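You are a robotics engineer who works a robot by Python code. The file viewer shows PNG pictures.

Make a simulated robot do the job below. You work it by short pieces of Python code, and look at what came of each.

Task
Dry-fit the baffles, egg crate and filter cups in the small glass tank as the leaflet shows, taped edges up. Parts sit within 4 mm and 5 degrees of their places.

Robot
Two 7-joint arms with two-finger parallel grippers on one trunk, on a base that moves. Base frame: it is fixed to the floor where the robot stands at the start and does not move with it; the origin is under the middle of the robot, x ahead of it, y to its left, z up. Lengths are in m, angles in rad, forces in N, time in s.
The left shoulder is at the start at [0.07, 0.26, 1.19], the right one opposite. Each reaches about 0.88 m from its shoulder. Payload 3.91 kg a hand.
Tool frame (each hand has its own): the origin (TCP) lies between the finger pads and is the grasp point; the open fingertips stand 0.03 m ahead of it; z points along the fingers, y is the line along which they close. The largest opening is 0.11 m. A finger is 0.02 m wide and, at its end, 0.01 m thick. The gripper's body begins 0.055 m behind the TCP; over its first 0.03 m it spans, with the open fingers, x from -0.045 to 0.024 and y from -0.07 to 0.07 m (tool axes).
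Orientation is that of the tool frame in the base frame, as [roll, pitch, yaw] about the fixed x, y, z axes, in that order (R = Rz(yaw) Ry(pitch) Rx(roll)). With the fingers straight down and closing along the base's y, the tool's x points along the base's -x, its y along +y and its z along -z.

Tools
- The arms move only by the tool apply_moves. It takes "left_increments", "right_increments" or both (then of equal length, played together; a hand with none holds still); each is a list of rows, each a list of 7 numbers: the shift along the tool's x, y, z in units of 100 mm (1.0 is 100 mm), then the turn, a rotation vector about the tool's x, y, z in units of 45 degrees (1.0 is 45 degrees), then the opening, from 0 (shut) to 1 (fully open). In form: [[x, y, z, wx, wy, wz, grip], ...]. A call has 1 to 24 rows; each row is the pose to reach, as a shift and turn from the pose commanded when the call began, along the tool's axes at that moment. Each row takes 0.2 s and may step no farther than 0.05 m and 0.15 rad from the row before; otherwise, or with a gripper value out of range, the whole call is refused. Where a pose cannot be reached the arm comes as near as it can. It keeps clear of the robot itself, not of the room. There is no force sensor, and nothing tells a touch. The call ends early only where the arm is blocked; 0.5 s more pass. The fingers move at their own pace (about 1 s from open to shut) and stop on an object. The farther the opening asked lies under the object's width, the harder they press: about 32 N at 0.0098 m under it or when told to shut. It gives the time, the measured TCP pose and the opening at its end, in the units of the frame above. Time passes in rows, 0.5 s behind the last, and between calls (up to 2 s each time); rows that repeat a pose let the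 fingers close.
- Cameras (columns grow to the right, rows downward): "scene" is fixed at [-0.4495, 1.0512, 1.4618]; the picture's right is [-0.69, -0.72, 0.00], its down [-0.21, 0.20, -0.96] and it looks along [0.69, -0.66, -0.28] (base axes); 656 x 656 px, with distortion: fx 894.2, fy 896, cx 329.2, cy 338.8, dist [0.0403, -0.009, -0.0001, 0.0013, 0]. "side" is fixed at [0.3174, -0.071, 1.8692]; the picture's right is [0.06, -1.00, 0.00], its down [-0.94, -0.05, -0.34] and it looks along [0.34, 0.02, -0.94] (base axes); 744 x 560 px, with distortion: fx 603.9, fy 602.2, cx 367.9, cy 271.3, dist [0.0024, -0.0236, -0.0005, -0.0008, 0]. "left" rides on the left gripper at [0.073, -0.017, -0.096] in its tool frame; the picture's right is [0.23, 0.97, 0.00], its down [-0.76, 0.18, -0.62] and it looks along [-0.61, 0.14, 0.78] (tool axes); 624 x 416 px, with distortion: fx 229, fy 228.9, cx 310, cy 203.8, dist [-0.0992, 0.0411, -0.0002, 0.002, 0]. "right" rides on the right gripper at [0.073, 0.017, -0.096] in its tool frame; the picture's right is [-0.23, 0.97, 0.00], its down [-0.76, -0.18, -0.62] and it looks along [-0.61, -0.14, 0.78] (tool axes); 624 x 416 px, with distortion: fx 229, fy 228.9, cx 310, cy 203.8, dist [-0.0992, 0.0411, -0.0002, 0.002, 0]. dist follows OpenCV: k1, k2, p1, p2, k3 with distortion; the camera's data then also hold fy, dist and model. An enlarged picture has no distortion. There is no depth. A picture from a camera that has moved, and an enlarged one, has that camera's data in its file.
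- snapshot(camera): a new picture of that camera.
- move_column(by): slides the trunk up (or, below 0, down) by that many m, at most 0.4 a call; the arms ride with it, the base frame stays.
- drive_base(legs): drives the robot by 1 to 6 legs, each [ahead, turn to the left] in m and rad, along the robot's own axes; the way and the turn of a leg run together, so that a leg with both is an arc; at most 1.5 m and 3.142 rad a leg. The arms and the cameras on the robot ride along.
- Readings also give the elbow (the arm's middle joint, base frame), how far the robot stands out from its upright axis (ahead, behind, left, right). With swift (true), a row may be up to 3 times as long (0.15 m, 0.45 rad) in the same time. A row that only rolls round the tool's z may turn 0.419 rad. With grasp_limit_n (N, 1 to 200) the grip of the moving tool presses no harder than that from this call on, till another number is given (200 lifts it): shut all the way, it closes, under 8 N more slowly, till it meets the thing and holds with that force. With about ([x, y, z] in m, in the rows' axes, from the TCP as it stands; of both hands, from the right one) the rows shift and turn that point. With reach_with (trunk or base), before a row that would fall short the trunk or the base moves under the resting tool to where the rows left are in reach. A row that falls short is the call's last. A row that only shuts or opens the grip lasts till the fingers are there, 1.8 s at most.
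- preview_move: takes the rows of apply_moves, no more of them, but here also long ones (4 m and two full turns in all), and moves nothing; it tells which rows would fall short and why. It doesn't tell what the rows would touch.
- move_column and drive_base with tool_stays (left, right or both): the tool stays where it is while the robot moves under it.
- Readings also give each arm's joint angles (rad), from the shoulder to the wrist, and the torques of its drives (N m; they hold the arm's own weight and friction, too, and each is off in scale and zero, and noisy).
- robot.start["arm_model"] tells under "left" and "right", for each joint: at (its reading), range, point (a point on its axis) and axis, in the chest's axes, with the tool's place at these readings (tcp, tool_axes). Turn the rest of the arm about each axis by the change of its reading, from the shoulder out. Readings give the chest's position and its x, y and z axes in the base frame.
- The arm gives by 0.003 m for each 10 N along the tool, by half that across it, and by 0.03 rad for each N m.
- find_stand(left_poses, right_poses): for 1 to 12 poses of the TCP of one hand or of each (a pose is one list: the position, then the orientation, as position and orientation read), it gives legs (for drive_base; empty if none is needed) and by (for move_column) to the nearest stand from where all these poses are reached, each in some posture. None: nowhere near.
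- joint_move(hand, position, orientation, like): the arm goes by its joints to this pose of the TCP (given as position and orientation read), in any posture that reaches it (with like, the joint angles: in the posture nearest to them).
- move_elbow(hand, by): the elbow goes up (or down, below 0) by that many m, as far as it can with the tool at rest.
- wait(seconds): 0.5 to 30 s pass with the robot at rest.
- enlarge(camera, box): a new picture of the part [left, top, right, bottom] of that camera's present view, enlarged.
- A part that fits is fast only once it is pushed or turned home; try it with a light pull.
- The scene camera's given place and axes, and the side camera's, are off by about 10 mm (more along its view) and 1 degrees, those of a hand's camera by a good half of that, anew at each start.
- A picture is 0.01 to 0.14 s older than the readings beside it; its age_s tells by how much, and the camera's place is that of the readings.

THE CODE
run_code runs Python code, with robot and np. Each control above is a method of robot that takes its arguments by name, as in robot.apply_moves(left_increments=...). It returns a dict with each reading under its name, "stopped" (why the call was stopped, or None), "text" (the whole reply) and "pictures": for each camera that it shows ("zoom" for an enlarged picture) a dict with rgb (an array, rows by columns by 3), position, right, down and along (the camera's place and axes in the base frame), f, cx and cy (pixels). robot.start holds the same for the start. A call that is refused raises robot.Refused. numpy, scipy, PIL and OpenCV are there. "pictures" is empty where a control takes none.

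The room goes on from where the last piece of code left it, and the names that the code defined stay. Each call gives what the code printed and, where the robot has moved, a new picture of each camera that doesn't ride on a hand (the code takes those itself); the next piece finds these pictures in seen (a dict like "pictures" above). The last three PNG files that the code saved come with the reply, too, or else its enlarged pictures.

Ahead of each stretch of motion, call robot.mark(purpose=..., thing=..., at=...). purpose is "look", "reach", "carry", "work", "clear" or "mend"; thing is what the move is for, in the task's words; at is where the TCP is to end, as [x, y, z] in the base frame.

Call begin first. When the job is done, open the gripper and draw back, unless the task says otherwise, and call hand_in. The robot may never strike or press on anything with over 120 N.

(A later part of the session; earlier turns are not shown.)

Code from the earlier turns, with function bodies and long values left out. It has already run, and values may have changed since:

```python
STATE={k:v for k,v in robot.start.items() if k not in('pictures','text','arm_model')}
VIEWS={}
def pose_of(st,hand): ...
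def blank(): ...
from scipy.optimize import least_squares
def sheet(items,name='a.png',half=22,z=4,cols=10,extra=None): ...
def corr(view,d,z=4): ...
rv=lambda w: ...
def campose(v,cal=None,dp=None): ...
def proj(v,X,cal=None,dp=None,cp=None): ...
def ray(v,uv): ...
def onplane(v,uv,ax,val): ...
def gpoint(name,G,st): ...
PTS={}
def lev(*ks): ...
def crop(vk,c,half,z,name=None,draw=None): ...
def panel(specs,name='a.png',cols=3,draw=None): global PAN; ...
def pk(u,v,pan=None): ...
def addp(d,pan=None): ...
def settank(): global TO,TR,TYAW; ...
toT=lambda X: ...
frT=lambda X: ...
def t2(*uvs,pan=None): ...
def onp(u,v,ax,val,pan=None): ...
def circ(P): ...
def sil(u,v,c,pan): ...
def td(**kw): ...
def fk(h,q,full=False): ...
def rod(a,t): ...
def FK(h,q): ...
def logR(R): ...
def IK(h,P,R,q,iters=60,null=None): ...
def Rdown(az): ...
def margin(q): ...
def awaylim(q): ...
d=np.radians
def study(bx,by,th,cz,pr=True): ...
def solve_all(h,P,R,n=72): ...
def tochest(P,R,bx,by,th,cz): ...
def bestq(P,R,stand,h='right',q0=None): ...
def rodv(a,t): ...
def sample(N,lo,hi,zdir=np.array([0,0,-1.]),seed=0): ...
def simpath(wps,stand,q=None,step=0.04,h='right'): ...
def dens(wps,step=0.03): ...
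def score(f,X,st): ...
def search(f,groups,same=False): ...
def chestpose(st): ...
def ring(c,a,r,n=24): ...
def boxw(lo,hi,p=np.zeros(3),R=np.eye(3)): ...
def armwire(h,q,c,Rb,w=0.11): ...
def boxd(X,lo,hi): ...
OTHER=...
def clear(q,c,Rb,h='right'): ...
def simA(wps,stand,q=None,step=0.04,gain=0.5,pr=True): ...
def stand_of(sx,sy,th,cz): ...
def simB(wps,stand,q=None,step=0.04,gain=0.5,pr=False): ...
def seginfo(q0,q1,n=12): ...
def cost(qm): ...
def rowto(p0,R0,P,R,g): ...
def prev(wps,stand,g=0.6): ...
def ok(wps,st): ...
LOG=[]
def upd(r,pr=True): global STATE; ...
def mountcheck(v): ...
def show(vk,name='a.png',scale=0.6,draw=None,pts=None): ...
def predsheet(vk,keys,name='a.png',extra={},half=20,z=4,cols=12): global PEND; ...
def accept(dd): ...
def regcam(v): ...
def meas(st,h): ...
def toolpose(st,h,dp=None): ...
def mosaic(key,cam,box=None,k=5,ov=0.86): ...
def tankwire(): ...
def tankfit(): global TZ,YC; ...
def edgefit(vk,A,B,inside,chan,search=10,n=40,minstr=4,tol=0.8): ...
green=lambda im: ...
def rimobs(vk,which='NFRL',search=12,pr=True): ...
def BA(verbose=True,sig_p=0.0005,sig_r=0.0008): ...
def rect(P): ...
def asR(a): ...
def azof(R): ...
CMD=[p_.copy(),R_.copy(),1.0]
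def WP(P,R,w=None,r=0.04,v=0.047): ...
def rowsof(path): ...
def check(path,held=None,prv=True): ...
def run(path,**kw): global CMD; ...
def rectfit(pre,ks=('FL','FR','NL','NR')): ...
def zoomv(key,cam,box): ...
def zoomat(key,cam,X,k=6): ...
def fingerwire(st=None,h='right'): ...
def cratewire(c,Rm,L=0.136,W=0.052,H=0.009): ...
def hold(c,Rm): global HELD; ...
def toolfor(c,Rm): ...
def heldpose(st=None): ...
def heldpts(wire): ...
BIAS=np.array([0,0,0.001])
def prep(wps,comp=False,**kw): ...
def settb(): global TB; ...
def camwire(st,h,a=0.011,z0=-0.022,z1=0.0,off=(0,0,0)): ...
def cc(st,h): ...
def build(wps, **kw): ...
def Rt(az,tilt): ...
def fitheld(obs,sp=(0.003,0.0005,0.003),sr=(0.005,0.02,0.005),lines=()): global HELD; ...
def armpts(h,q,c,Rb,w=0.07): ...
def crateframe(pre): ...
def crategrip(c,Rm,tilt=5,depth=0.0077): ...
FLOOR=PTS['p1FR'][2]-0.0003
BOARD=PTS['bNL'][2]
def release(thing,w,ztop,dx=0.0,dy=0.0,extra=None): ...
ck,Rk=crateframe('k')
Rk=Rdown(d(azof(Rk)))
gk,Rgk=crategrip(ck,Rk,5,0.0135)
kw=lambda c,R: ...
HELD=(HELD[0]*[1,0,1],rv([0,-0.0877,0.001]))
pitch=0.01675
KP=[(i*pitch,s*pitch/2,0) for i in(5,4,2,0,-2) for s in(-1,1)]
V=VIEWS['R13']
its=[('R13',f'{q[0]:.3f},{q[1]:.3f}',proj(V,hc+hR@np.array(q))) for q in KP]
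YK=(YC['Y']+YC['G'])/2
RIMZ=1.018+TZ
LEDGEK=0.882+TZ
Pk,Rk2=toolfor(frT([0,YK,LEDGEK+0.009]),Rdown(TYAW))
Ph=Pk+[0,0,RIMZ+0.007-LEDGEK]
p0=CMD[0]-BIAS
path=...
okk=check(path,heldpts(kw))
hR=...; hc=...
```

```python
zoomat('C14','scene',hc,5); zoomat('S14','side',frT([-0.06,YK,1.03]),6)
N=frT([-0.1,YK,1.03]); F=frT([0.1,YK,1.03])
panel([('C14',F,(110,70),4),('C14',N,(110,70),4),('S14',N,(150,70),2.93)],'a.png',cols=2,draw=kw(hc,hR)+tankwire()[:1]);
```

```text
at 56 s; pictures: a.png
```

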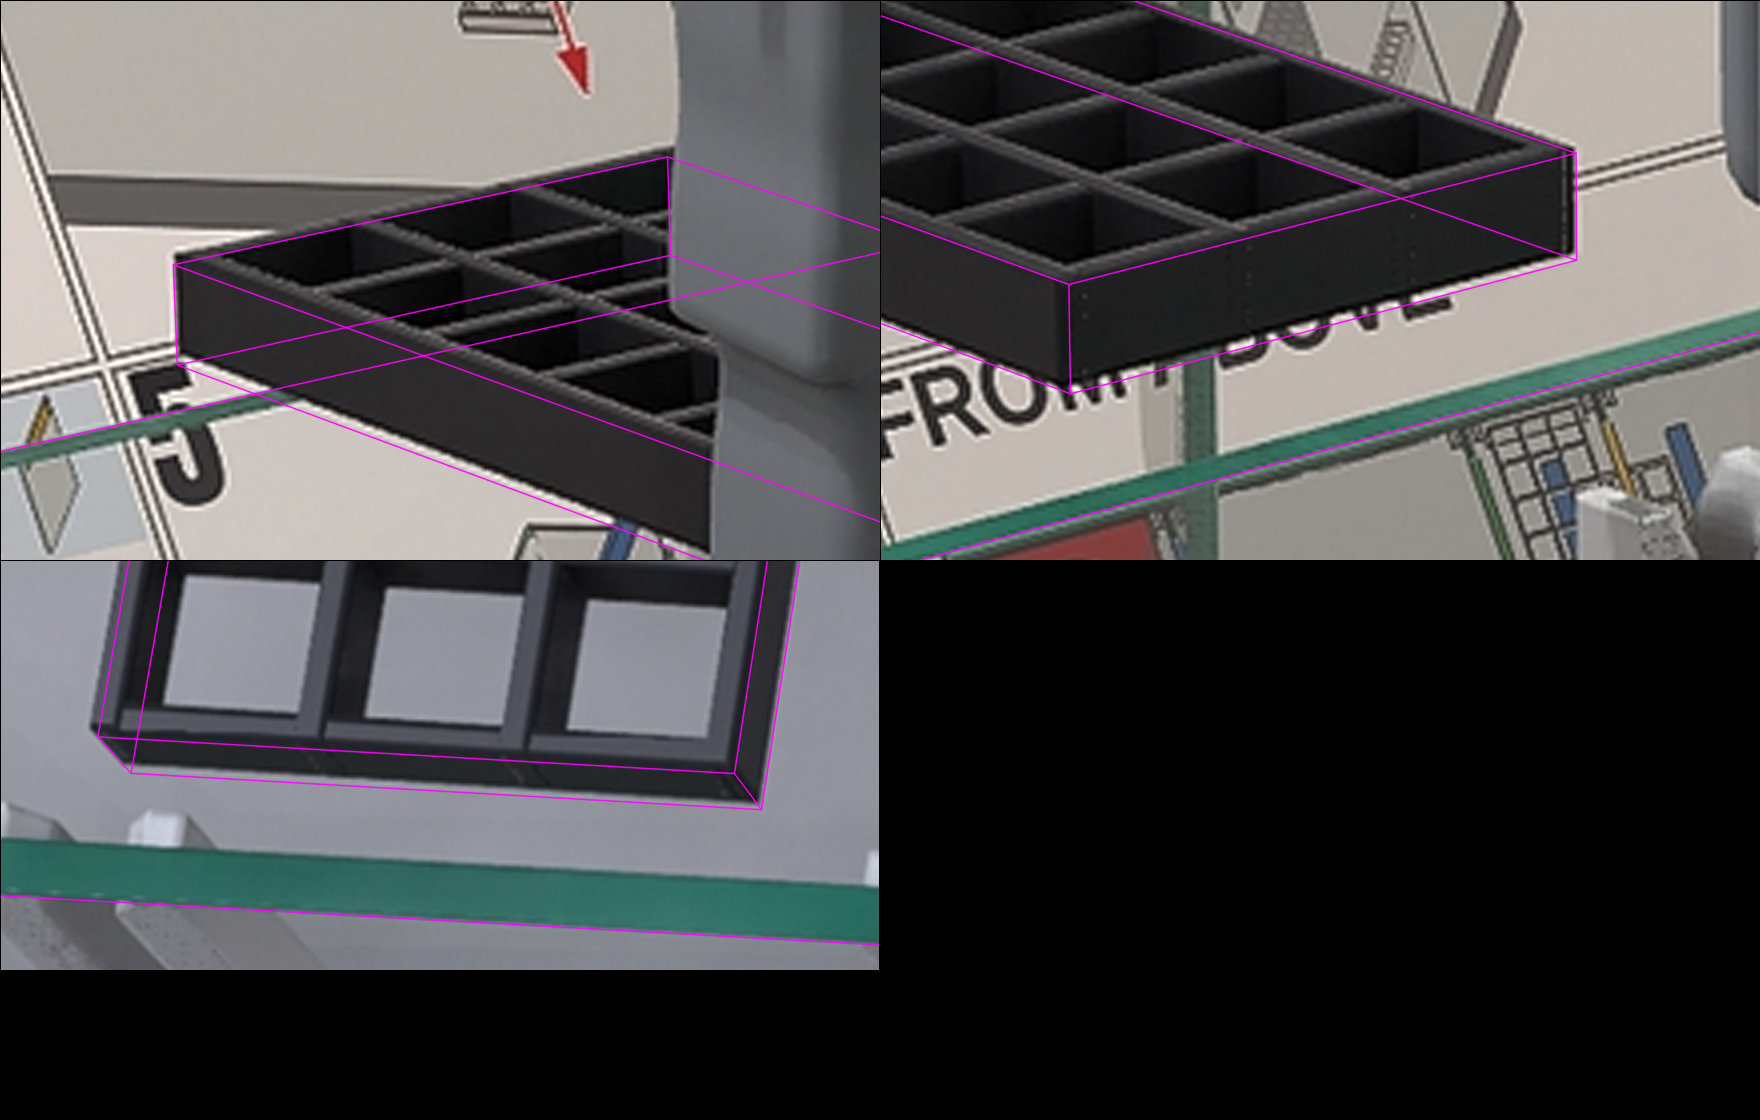

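```python
pa,Ra=toolpose(STATE,'right')
dlt=frT([0,YK,LEDGEK+0.009])-hc-[0.0002,0.0002,0.0008]; print(dlt)
path=prep([WP(pa+dlt*[1,1,0.25],CMD[1],v=0.015,r=0),WP(pa+dlt+[0,0,0.01],CMD[1],v=0.03,r=0),WP(pa+dlt,CMD[1],v=0.007)],comp=True,v0=0.006,vend=0.003)
r=run(path)
hc,hR=heldpose(); print(toT(hc),YK,azof(hR),hR[:,2])
zoomat('C15','scene',hc,5)
N=frT([-0.09,YK,0.89]); F=frT([0.09,YK,0.89])
panel([('C15',F,(110,70),3),('C15',N,(110,70),3)],'a.png',cols=2,draw=kw(frT([0,YK,LEDGEK+0.009]),Rdown(TYAW)));
```

```text
[-0.0007 -0.0004 -0.1435]
t 58.0 stopped None p [0.6918 0.2015 0.912 ] az 0.17 z [ 0.0899 -0.0023 -0.9959] w 0.0517 q [-0.733, 2.196, 0.047, 1.792, -0.745, 0.201, 0.248] base [-0.0023, -0.0032, 1.214] [0.0006, -0.0001, 1.1885]
   actual-cmd [0.5 0.5 0.6] mm [-2.5 -2.3 -3.2] mrad
[-0.0002 -0.0839  0.8941] -0.08397672130904343 0.1016540163881024 [ 0.0023 -0.0025 -1.    ]
at 58 s; pictures: scene, side, a.png
```

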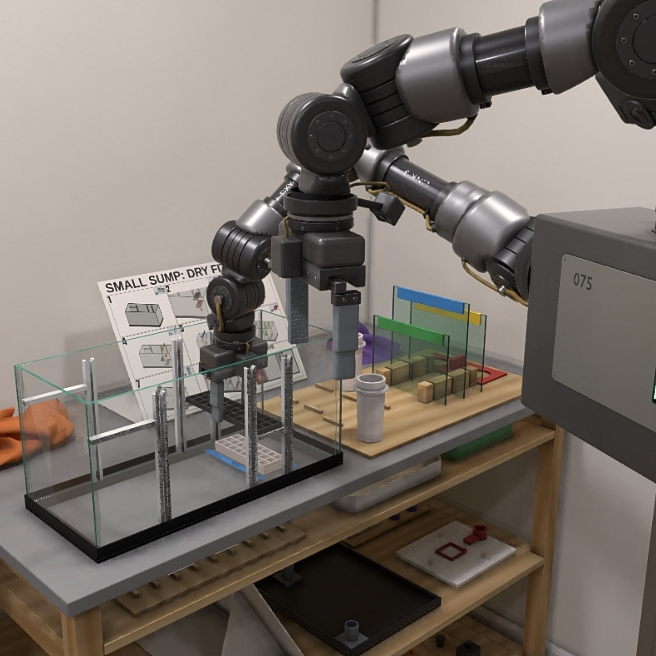

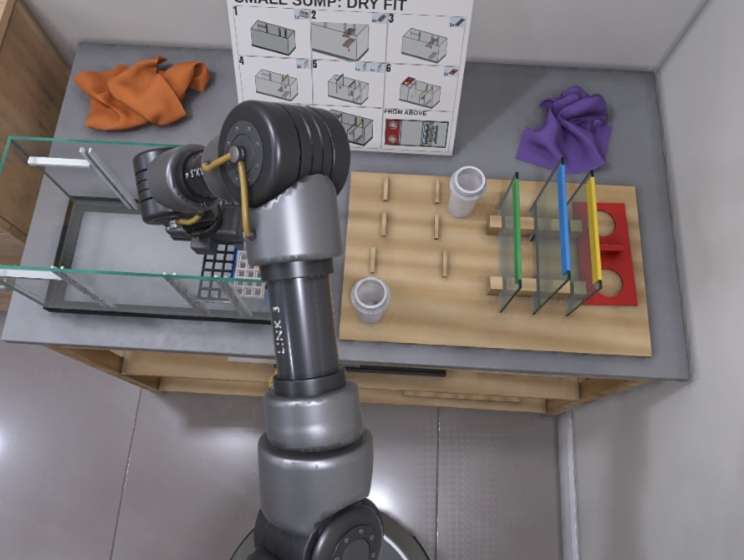

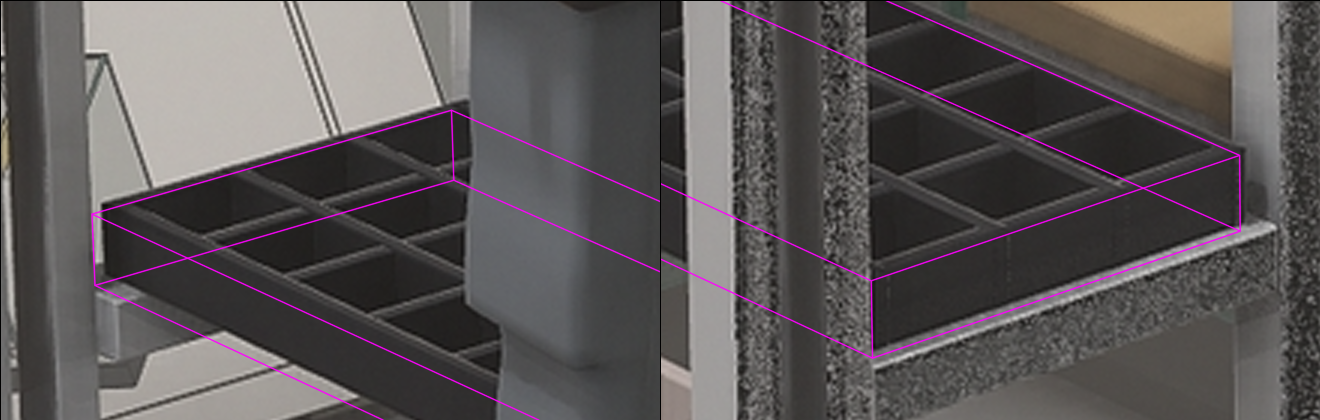

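```python
def ok(wps,st):
    s=prev(wps,st); return s.startswith('every row'),s
S1=(0.0,0.0,1.2155)
Y1=[((0.69,0.2,1.085),0),((0.733,-0.3,1.06),0),((0.733,-0.415,1.03),0),((0.733,-0.415,0.955),0),((0.733,-0.415,1.19),0),((0.73,-0.1,1.21),0),((0.694,0.164,1.215),0),((0.694,0.164,0.975),0),((0.694,0.164,1.07),0)]
G1=[((0.69,0.17,1.07),0),((0.733,-0.294,1.05),0),((0.733,-0.294,0.948),0),((0.733,-0.294,1.06),0),((0.73,-0.05,1.2),0),((0.694,0.24,1.205),0),((0.694,0.24,0.95),0),((0.694,0.24,1.07),0),((0.733,-0.355,1.06),0),((0.733,-0.355,0.985),0),((0.733,-0.355,1.1),0),((0.74,-0.1,1.235),0)]
for cz in(1.19,1.22,1.25,1.28,1.31): print(cz,[ok(w,(*S1,cz))[0] for w in(Y1,G1)])
def arc(st,L,t):
    x,y,th=st[:3]; ch=L if abs(t)<1e-6 else 2*L/t*np.sin(t/2)
    return (x+ch*np.cos(th+t/2),y+ch*np.sin(th+t/2),th+t)
U2w=[((0.74,0.1,1.2),0),((0.693,0.408,1.24),0),((0.693,0.408,0.99),0),((0.693,0.408,1.07),0)]
R2w=[((0.74,0.1,1.1),0),((0.72,0.3,1.07),60),((0.693,0.469,1.07),90),((0.693,0.469,1.0),90)]
CF=[((0.72,0.2,1.07),0),((0.833,-0.218,1.02),0),((0.833,-0.218,0.925),0),((0.83,-0.2,1.03),0),((0.8,-0.02,1.17),0),((0.753,0.469,1.17),0),((0.753,0.469,1.0),0)]
CN=[((0.72,0.2,1.07),0),((0.66,0.03,1.07),0),((0.615,-0.057,1.0),0),((0.615,-0.057,0.925),0),((0.63,-0.057,1.02),0),((0.72,-0.02,1.17),0),((0.633,0.469,1.17),0),((0.633,0.469,1.0),0)]
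for L in(0.14,0.19,0.24):
  for t in(-0.1,0.03,0.15):
    st=arc(S1,L,t); print(L,t,np.round(st,3),[(cz,''.join('+' if ok(w,(*st,cz))[0] else '-' for w in(U2w,R2w,CF,CN))) for cz in(1.2,1.25,1.3)])
```

```text
1.19 [True, True]
1.22 [True, True]
1.25 [True, True]
1.28 [True, True]
1.31 [True, True]
0.14 -0.1 [0.055 0.129 1.116] [(1.2, '-+--'), (1.25, '++-+'), (1.3, '++-+')]
0.14 0.03 [0.047 0.132 1.246] [(1.2, '++++'), (1.25, '++++'), (1.3, '++++')]
0.14 0.15 [0.039 0.134 1.366] [(1.2, '+++-'), (1.25, '+++-'), (1.3, '++-+')]
0.19 -0.1 [0.075 0.175 1.116] [(1.2, '++++'), (1.25, '++++'), (1.3, '++++')]
0.19 0.03 [0.063 0.179 1.246] [(1.2, '+++-'), (1.25, '+++-'), (1.3, '++-+')]
0.19 0.15 [0.053 0.182 1.366] [(1.2, '++--'), (1.25, '++--'), (1.3, '++--')]
0.24 -0.1 [0.095 0.22  1.116] [(1.2, '+++-'), (1.25, '+++-'), (1.3, '++++')]
0.24 0.03 [0.08  0.226 1.246] [(1.2, '+++-'), (1.25, '++--'), (1.3, '++--')]
0.24 0.15 [0.066 0.23  1.366] [(1.2, '-+--'), (1.25, '++--'), (1.3, '++--')]
at 58 s; pictures: scene, side
```

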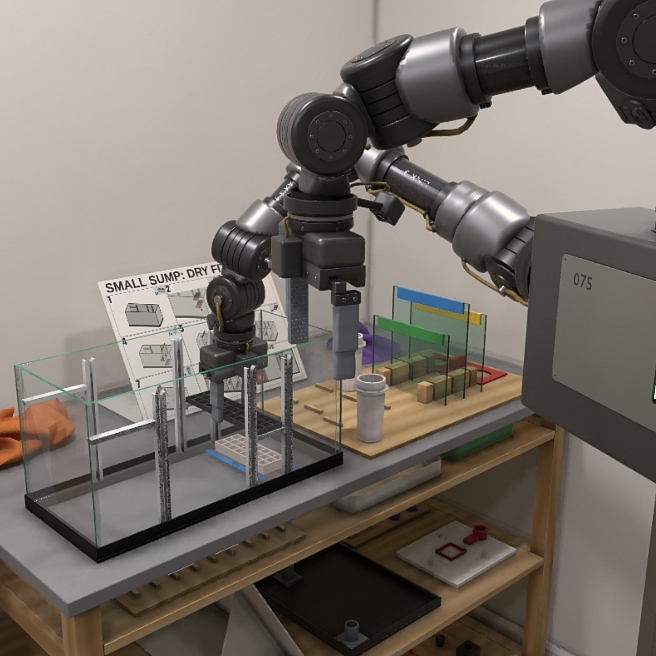

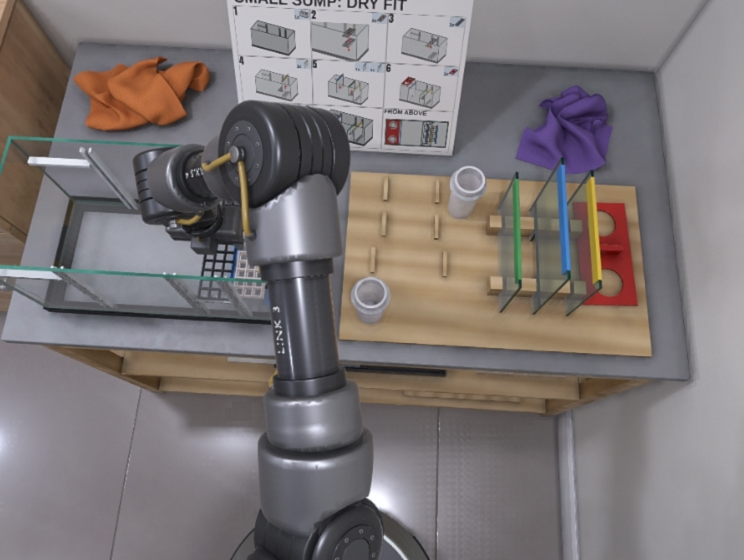

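```python
p0=CMD[0]-BIAS
robot.mark(purpose='clear',thing='black egg crate',at=[float(p0[0]),float(p0[1]),1.08])
path=[(CMD[0].copy(),CMD[1].copy(),0.068/0.11)]
keep=CMD[2]; CMD[2]=0.068/0.11
path+=prep([WP(p0+[0,0,0.02],CMD[1],v=0.015,r=0.01),WP((p0[0]-0.003,p0[1],1.01),CMD[1])],v0=0.008,vend=0.02); CMD[2]=keep
r=run(path)
z0=STATE['chest position'][2]
r=upd(robot.move_column(by=0.07)); CMD[0][2]+=0.07
print(pose_of(STATE,'right')[0]-CMD[0])
v=mosaic('R16','right',[160,0,464,300],k=3,ov=0.8)
tgt=kw(frT([0,YK,LEDGEK+0.009]),Rdown(TYAW))
show('R16','a.png',0.8,draw=tgt[:1]+tankwire()[2:10])
```

```text
t 60.2 stopped None p [0.6887 0.1999 1.0097] az 0.06 z [ 0.0879 -0.0025 -0.9961] w 0.0684 q [-0.464, 2.274, -0.024, 1.827, -0.867, 0.374, 0.23] base [-0.0023, -0.0032, 1.214] [0.0005, -0.0002, 1.1888]
   actual-cmd [ 0.4 -1.1 -1.3] mm [-2.5 -0.3 -5.2] mrad
t 61.6 stopped None p [0.6898 0.201  1.0799] az 0.06 z [ 0.0879 -0.0045 -0.9961] w 0.0684 q [-0.461, 2.276, -0.024, 1.826, -0.873, 0.377, 0.229] base [-0.0023, -0.0032, 1.214] [0.002, 0.0001, 1.258]
[ 0.0015 -0.     -0.0011]
at 62 s; pictures: scene, side, a.png
```

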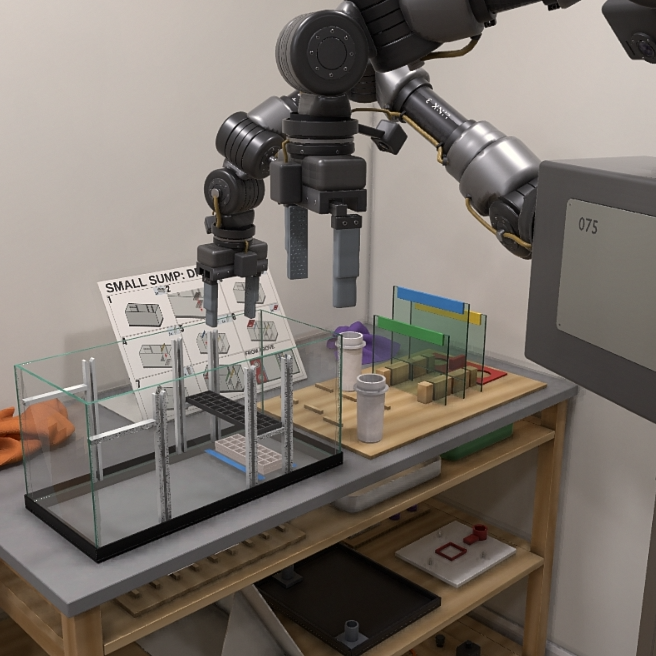

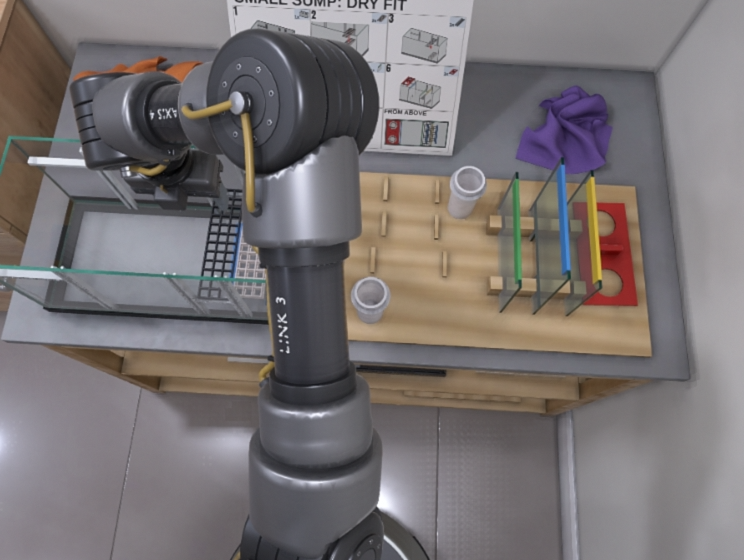

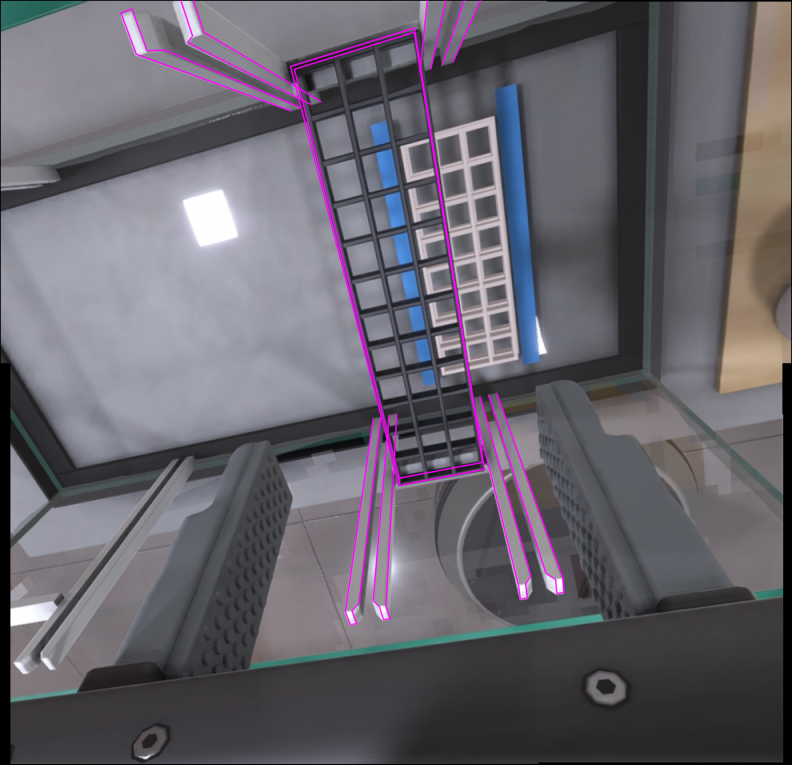

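```python
def baffle(pre):
    F,N,B=PTS[pre+'TF'],PTS[pre+'TN'],PTS[pre+'BN']; c=(F+N)/2; x=F-N; return c,np.degrees(np.arctan2(x[1],x[0])),np.linalg.norm(x),N[2]-B[2],N-B
for pre in 'ygu': print(pre,baffle(pre))
def bgrip(c,az,tilt,overlap):
    Rg=Rt(az,tilt); mid=c+[0,0,-overlap/2]; return mid-(0.03-overlap/2)*Rg[:,2],Rg
cy_,azy,Ly,Hy,_=baffle('y'); gy,Rgy=bgrip(cy_,azy,8,0.034); print(gy)
del OTHER['yellow']
OTHER['green']=((0.628,-0.299,0.786),(0.837,-0.291,0.940)); OTHER['blue']=((0.628,-0.359,0.786),(0.838,-0.351,0.995))
path=prep([WP((gy[0],gy[1],1.075),Rgy,0.036,r=0.05),WP(gy+[0,0,0.03],Rgy,r=0),WP(gy,Rgy,v=0.02)],vend=0.005)
okk=check(path)
bw=lambda H,L=0.208:(lambda c,R:boxw((-L/2,-0.0025,0),(L/2,0.0025,H),c,R))
if okk and len(path)<24:
    robot.mark(purpose='reach',thing='yellow baffle',at=gy.tolist())
    path+=[(path[-1][0],path[-1][1],0.0)]
    r=run(path)
    v=mosaic('R17','right',[200,0,420,260],k=4,ov=0.8)
    hold(cy_,Rdown(d(azy))); hc,hR=heldpose()
    show('R17','a.png',0.9,draw=bw(0.171)(hc,hR))
```

```text
y (array([ 0.7326, -0.4144,  0.9591]), np.float64(0.1771447175594471), np.float64(0.2079285864841832), np.float64(0.17051350613966476), array([-0.0006,  0.0004,  0.1705]))
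g (array([ 0.7316, -0.2944,  0.9398]), np.float64(0.24442861094583737), np.float64(0.20734092055593775), np.float64(0.15100170773261712), array([-0.0008,  0.0005,  0.151 ]))
u (array([ 0.7321, -0.3545,  0.9942]), np.float64(0.32844687216686175), np.float64(0.2075658948726406), np.float64(0.20543620303075516), array([-0.0006,  0.0002,  0.2054]))
[ 0.7308 -0.4144  0.9549]
rows 19 arm (0.012, 'body', 'blue', [0.731, -0.414, 0.956]) fingers/load (0.0254, 'blue', [0.731, -0.414, 0.956]) q [ 1.07  2.23 -2.17  1.22 -0.51  0.53 -1.1 ]
every row is in reach
t 66.5 stopped None p [ 0.7325 -0.4156  0.9567] az 0.29 z [ 0.1405  0.0063 -0.9901] w 0.0048 q [1.045, 2.21, -2.213, 1.206, -0.435, 0.559, -1.054] base [-0.0022, -0.0032, 1.214] [-0.0001, -0.0005, 1.2591]
   actual-cmd [ 1.7 -1.2  0.8] mm [ 5.5 -1.4  2.7] mrad
held [ 0.0016 -0.002  -0.0015] [-0.0056 -0.1393  0.0024]
at 67 s; pictures: scene, side, a.png
```

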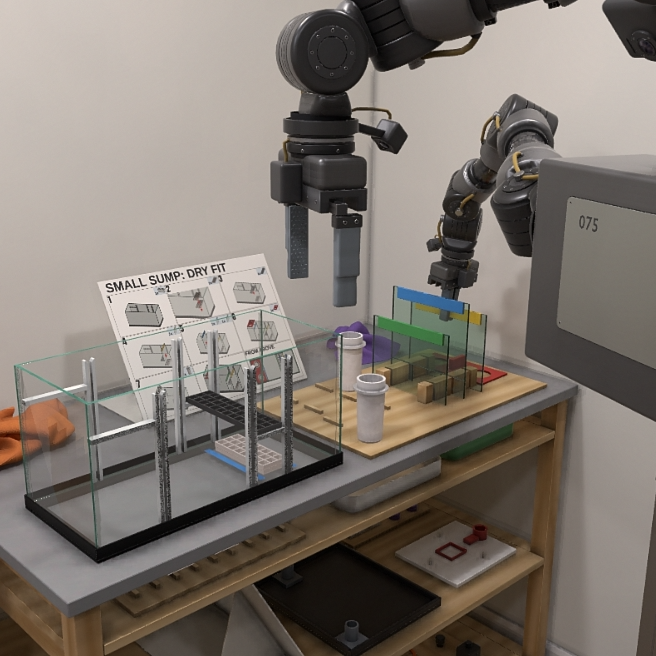

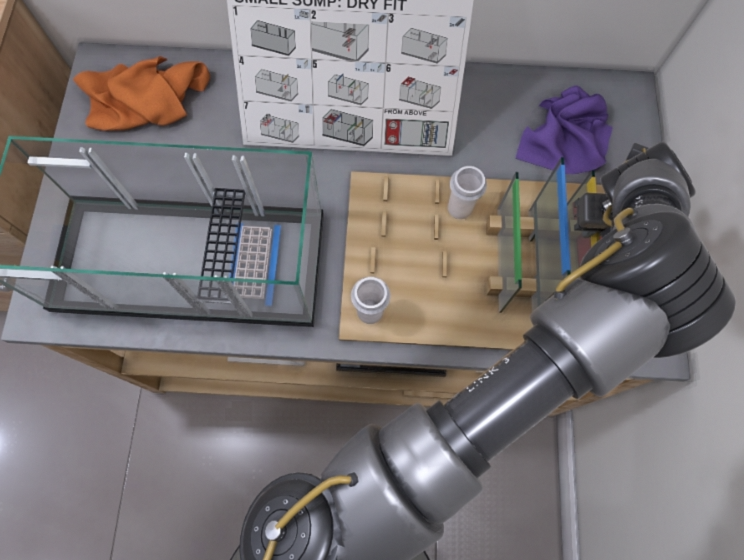

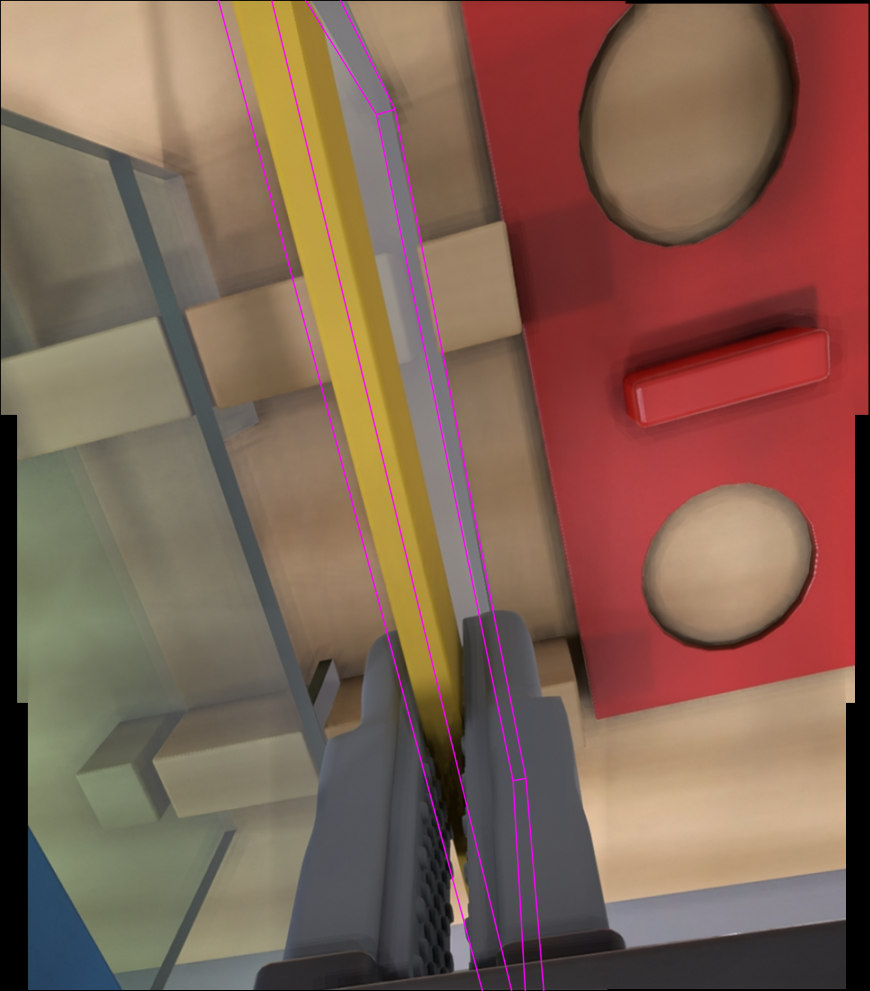

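```python
HELD=(HELD[0]*[1,0,1],rv(logR(HELD[1])*[0,1,0]))
HB=0.171
def bafpts(H): 
    return np.concatenate([np.concatenate([np.linspace(a,b,8) for a,b in zip(s[:-1],s[1:])]) for s in bw(H)(HELD[0],HELD[1])])
Pyh,Ry_=toolfor(frT([0,YC['Y'],RIMZ+0.006+HB]),Rdown(TYAW)); Pyf,_=toolfor(frT([0,YC['Y'],FLOOR+0.018+HB]),Rdown(TYAW)); print(Pyh,Pyf)
p0=CMD[0]-BIAS
path=prep([WP(p0+[0,0,0.04],CMD[1],v=0.022,r=0.01),WP((p0[0],p0[1],1.215),Ry_,r=0.035),WP((0.725,-0.1,1.215),Ry_,r=0.1),WP((Pyh[0],Pyh[1],1.215),Ry_,r=0.015),WP(Pyh,Ry_,v=0.012)],v0=0.008,vend=0.005,acc=0.016)
okk=check(path,bafpts(HB))
if okk and len(path)<=24:
    robot.mark(purpose='carry',thing='yellow baffle',at=Pyf.tolist())
    r=run(path)
    hc,hR=heldpose(); print(toT(hc+HB*hR[:,2]),YC['Y'],azof(hR),hR[:,2])
```

```text
[0.6929 0.1635 1.1952] [0.6929 0.1635 0.9786]
rows 22 arm (0.028, 'body', 'blue', [0.731, -0.414, 0.972]) fingers/load (0.0071, 'tank', [0.693, 0.163, 1.196]) q [-0.18  2.49 -0.26  1.85 -0.82  0.59  0.17]
every row is in reach
t 72.2 stopped None p [0.6929 0.164  1.1959] az 0.17 z [ 0.1385  0.004  -0.9903] w 0.0048 q [-0.15, 2.332, -0.065, 1.829, -1.107, 0.517, 0.093] base [-0.0022, -0.0032, 1.214] [0.0002, -0.0003, 1.2591]
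   actual-cmd [ 0.   0.5 -0.3] mm [ 3.6  0.3 -1.5] mrad
[-0.     -0.1208  1.0266] -0.12189446548784019 0.20046789445985158 [-0.0003  0.0036 -1.    ]
at 72 s; pictures: scene, side
```

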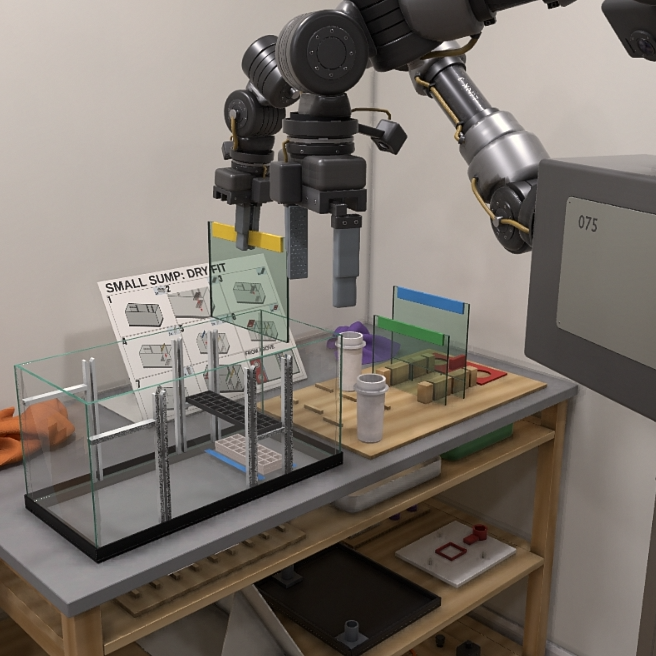

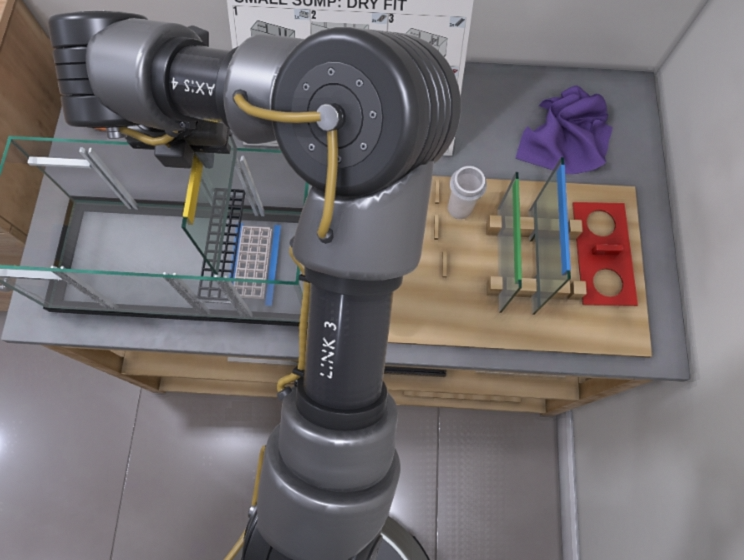

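```python
def baflook(n,H,name='a.png'):
    hc,hR=heldpose(); cr=lambda sx,z:hc+hR@np.array([sx*0.104,0,z])
    NB,FB,NT,FT=cr(-1,H),cr(1,H),cr(-1,0),cr(1,0)
    zoomat(f'C{n}','scene',(NB+FB)/2,6); zoomat(f'Ct{n}','scene',(NT+FT)/2,6); zoomat(f'S{n}','side',(NB+NT)/2,6); zoomat(f'Sf{n}','side',FB,6); zoomat(f'R{n}','right',FB,6)
    sp=[(f'C{n}',FB),(f'C{n}',NB),(f'Ct{n}',FT),(f'Ct{n}',NT),(f'S{n}',NB),(f'S{n}',NT),(f'Sf{n}',FB),(f'R{n}',FB)]
    out=[]
    for vk,X in sp:
        V=VIEWS[vk]; V['rgb']=V['rgb'] if V.get('g') else (255*(V['rgb']/255.)**0.8).astype(np.uint8); V['g']=1
    return panel([(vk,X,45,5) for vk,X in sp],name,cols=4,draw=bw(H)(hc,hR)+tankwire()[:2])
P6=baflook(18,HB)
```

```text
at 72 s; pictures: a.png
```

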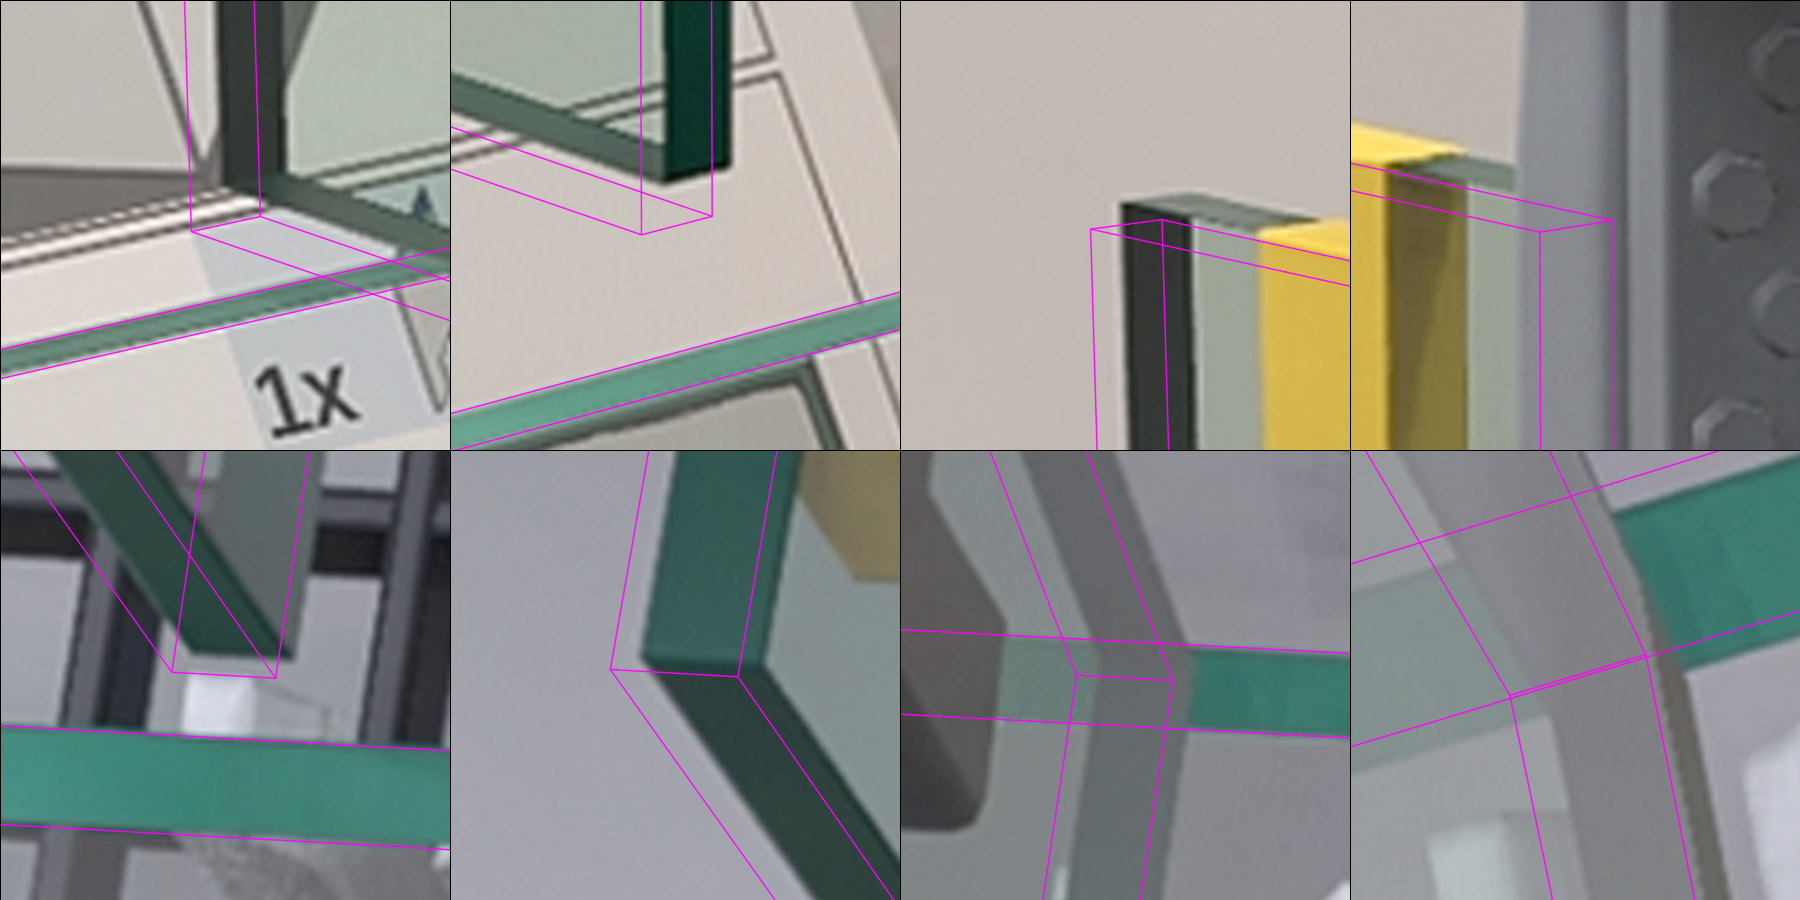

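```python
def baffit(picks,H,pan,L=0.208,sL=0.0005,sH=0.001):
    """picks: list of (sx,sy,top?,u,v); returns pose of the top centre"""
    hc,hR=heldpose(); ob=[(sx,sy,top)+pk(u,v,pan) for sx,sy,top,u,v in picks]
    def res(x):
        R=rv(x[3:6])@hR; r=[x[:3]/0.003,x[3:6]/[0.006,0.02,0.006],[x[6]/sL,x[7]/sH]]
        for sx,sy,top,vk,uv in ob:
            X=hc+x[:3]+R@np.array([sx*(L+x[6])/2,sy*0.0025,0 if top else H+x[7]]); r.append((proj(VIEWS[vk],X)-uv)/0.6)
        return np.concatenate(r)
    s=least_squares(res,np.zeros(8),x_scale=0.001); x=s.x; R=rv(x[3:6])@hR; c=hc+x[:3]; Lf,Hf=L+x[6],H+x[7]
    print('res',np.round(s.fun[8:]*0.6,1),'L %.4f H %.4f'%(Lf,Hf),'rot',logR(R@Rdown(TYAW).T))
    for n,sx,z in(('NB',-1,Hf),('FB',1,Hf),('NT',-1,0),('FT',1,0)): print(n,toT(c+R@np.array([sx*Lf/2,0,z])))
    return c,R,Lf,Hf
cb,Rb_,Lf,Hf=baffit([(1,-1,0,222,188),(1,1,0,288,174),(-1,-1,0,666,184),(-1,1,0,732,166),(1,-1,1,1121,203),(1,1,1,1191,193),(-1,-1,0,193,653),(-1,1,0,295,659),(-1,-1,1,642,658),(-1,1,1,766,666),(1,-1,0,1100,657),(1,1,0,1194,663)],HB,P6)
print(YC,RIMZ)
```

```text
res [-0.6 -0.4 -0.  -0.6 -0.8  0.1  0.2  0.  -0.2 -0.   0.1  0.1 -0.1  0.5  0.3  0.5 -0.3 -0.1  0.4 -0.2 -0.   0.3  0.5  0.2] L 0.2075 H 0.1698 rot [ 0.0034 -0.     -0.0025]
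NB [-0.1039 -0.1222  1.0291]
FB [ 0.1035 -0.1227  1.0291]
NT [-0.1039 -0.1228  1.1989]
FT [ 0.1035 -0.1233  1.1989]
{'Y': np.float64(-0.12189446548784019), 'G': np.float64(-0.046058977130246676), 'U': np.float64(0.12201373617464668)} 1.0199338136097436
at 72 s; pictures: none, as the robot has not moved
```

```python
hold(cb,Rb_); HB=Hf
pa,Ra=toolpose(STATE,'right')
path=prep([WP(pa+[0.0002,0.0006,-0.014],CMD[1],v=0.005)],comp=True,v0=0.004,vend=0.003)
r=run(path); print(STATE['right_joint torques'],LOG[-2]['right_joint torques'])
def bafquick(n,H,name='a.png',L=0.2075):
    hc,hR=heldpose(); cr=lambda sx,z:hc+hR@np.array([sx*L/2,0,z])
    NB,FB=cr(-1,H),cr(1,H); print('model',toT(NB),toT(FB))
    zoomat(f'C{n}','scene',(NB+FB)/2,6); zoomat(f'S{n}','side',NB,6)
    for vk in(f'C{n}',f'S{n}'): VIEWS[vk]['rgb']=(255*(VIEWS[vk]['rgb']/255.)**0.8).astype(np.uint8)
    return panel([(f'C{n}',FB,45,4),(f'C{n}',NB,45,4),(f'S{n}',NB,45,4)],name,cols=4,draw=bw(H,L)(hc,hR))
P7=bafquick(19,HB)
```

```text
held [ 0.0022  0.0004 -0.0018] [ 0.0007 -0.1379  0.001 ]
t 73.1 stopped None p [0.6937 0.1635 1.1818] az 0.11 z [ 0.1376  0.0019 -0.9905] w 0.0048 q [-0.166, 2.311, -0.066, 1.843, -1.094, 0.485, 0.106] base [-0.0022, -0.0032, 1.214] [0.0016, 0.0003, 1.2613]
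   actual-cmd [ 0.6 -0.6 -0.4] mm [ 1.6  1.3 -2.7] mrad
[15.61, 11.58, 8.75, -3.85, 0.3, -0.14, 0.01] [15.11, 11.19, 8.83, -3.44, 0.22, -0.26, -0.02]
model [-0.1024 -0.1215  1.014 ] [ 0.1051 -0.1223  1.014 ]
at 73 s; pictures: scene, side, a.png
```

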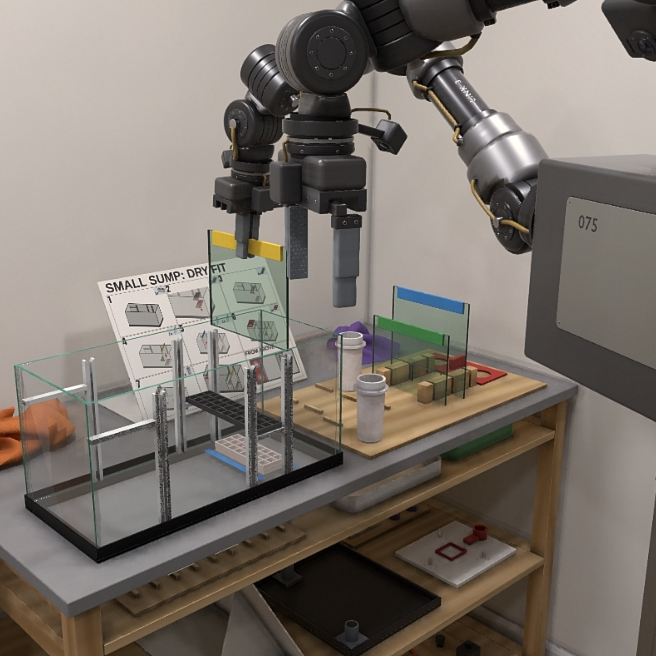

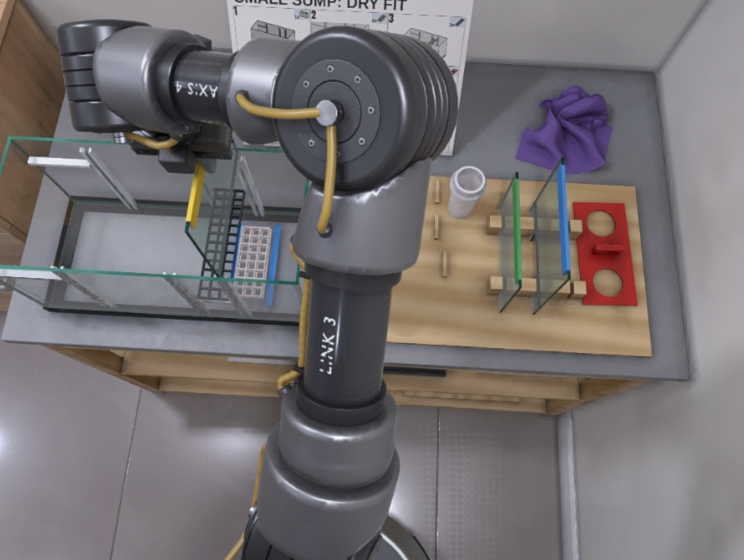

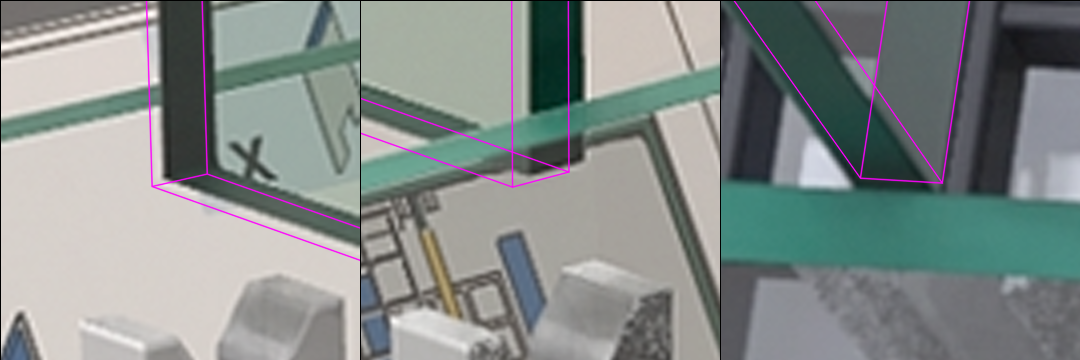

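```python
p0=CMD[0]-BIAS; dz=1.0151-(FLOOR+0.018)+0.0007
path=prep([WP(p0+[0,0,-0.025],CMD[1],v=0.009,r=0),WP(p0+[0,0,-dz+0.012],CMD[1],v=0.025,r=0),WP(p0+[0,0,-dz],CMD[1],v=0.006)],v0=0.005,vend=0.003)
okk=check(path)
if okk:
    r=run(path); print(STATE['right_joint torques'])
    hc,hR=heldpose(); print(toT(hc),FLOOR+0.018+HB)
    tg=bw(HB,0.2075)(frT([0,YC['Y'],FLOOR+0.018+HB]),Rdown(TYAW))
    zoomat('C20','scene',frT([0,YC['Y'],0.89]),3.5)
    panel([('C20',frT([0,YC['Y'],0.81]),(190,110),2),('C20',frT([0,YC['Y'],0.97]),(190,110),2)],'a.png',draw=tg)
```

```text
rows 13 arm (0.049, 'body', 'tank', [0.693, 0.164, 0.976]) fingers/load (0.0818, 'tank', [0.693, 0.164, 0.976]) q [-0.63  2.08  0.01  1.88 -0.83  0.06  0.2 ]
every row is in reach
t 76.1 stopped None p [0.6936 0.1631 0.9765] az 0.17 z [ 0.1395  0.002  -0.9902] w 0.0048 q [-0.625, 2.075, 0.009, 1.88, -0.843, 0.061, 0.192] base [-0.0022, -0.0032, 1.214] [0.0013, 0.0001, 1.2614]
   actual-cmd [ 0.5 -1.   0.7] mm [ 1.6 -0.7 -1.7] mrad
[16.89, 9.13, 7.05, -0.96, -0.18, -0.03, -0.14]
[ 0.0013 -0.1227  0.9786] 0.9792014343983941
at 76 s; pictures: scene, side, a.png
```

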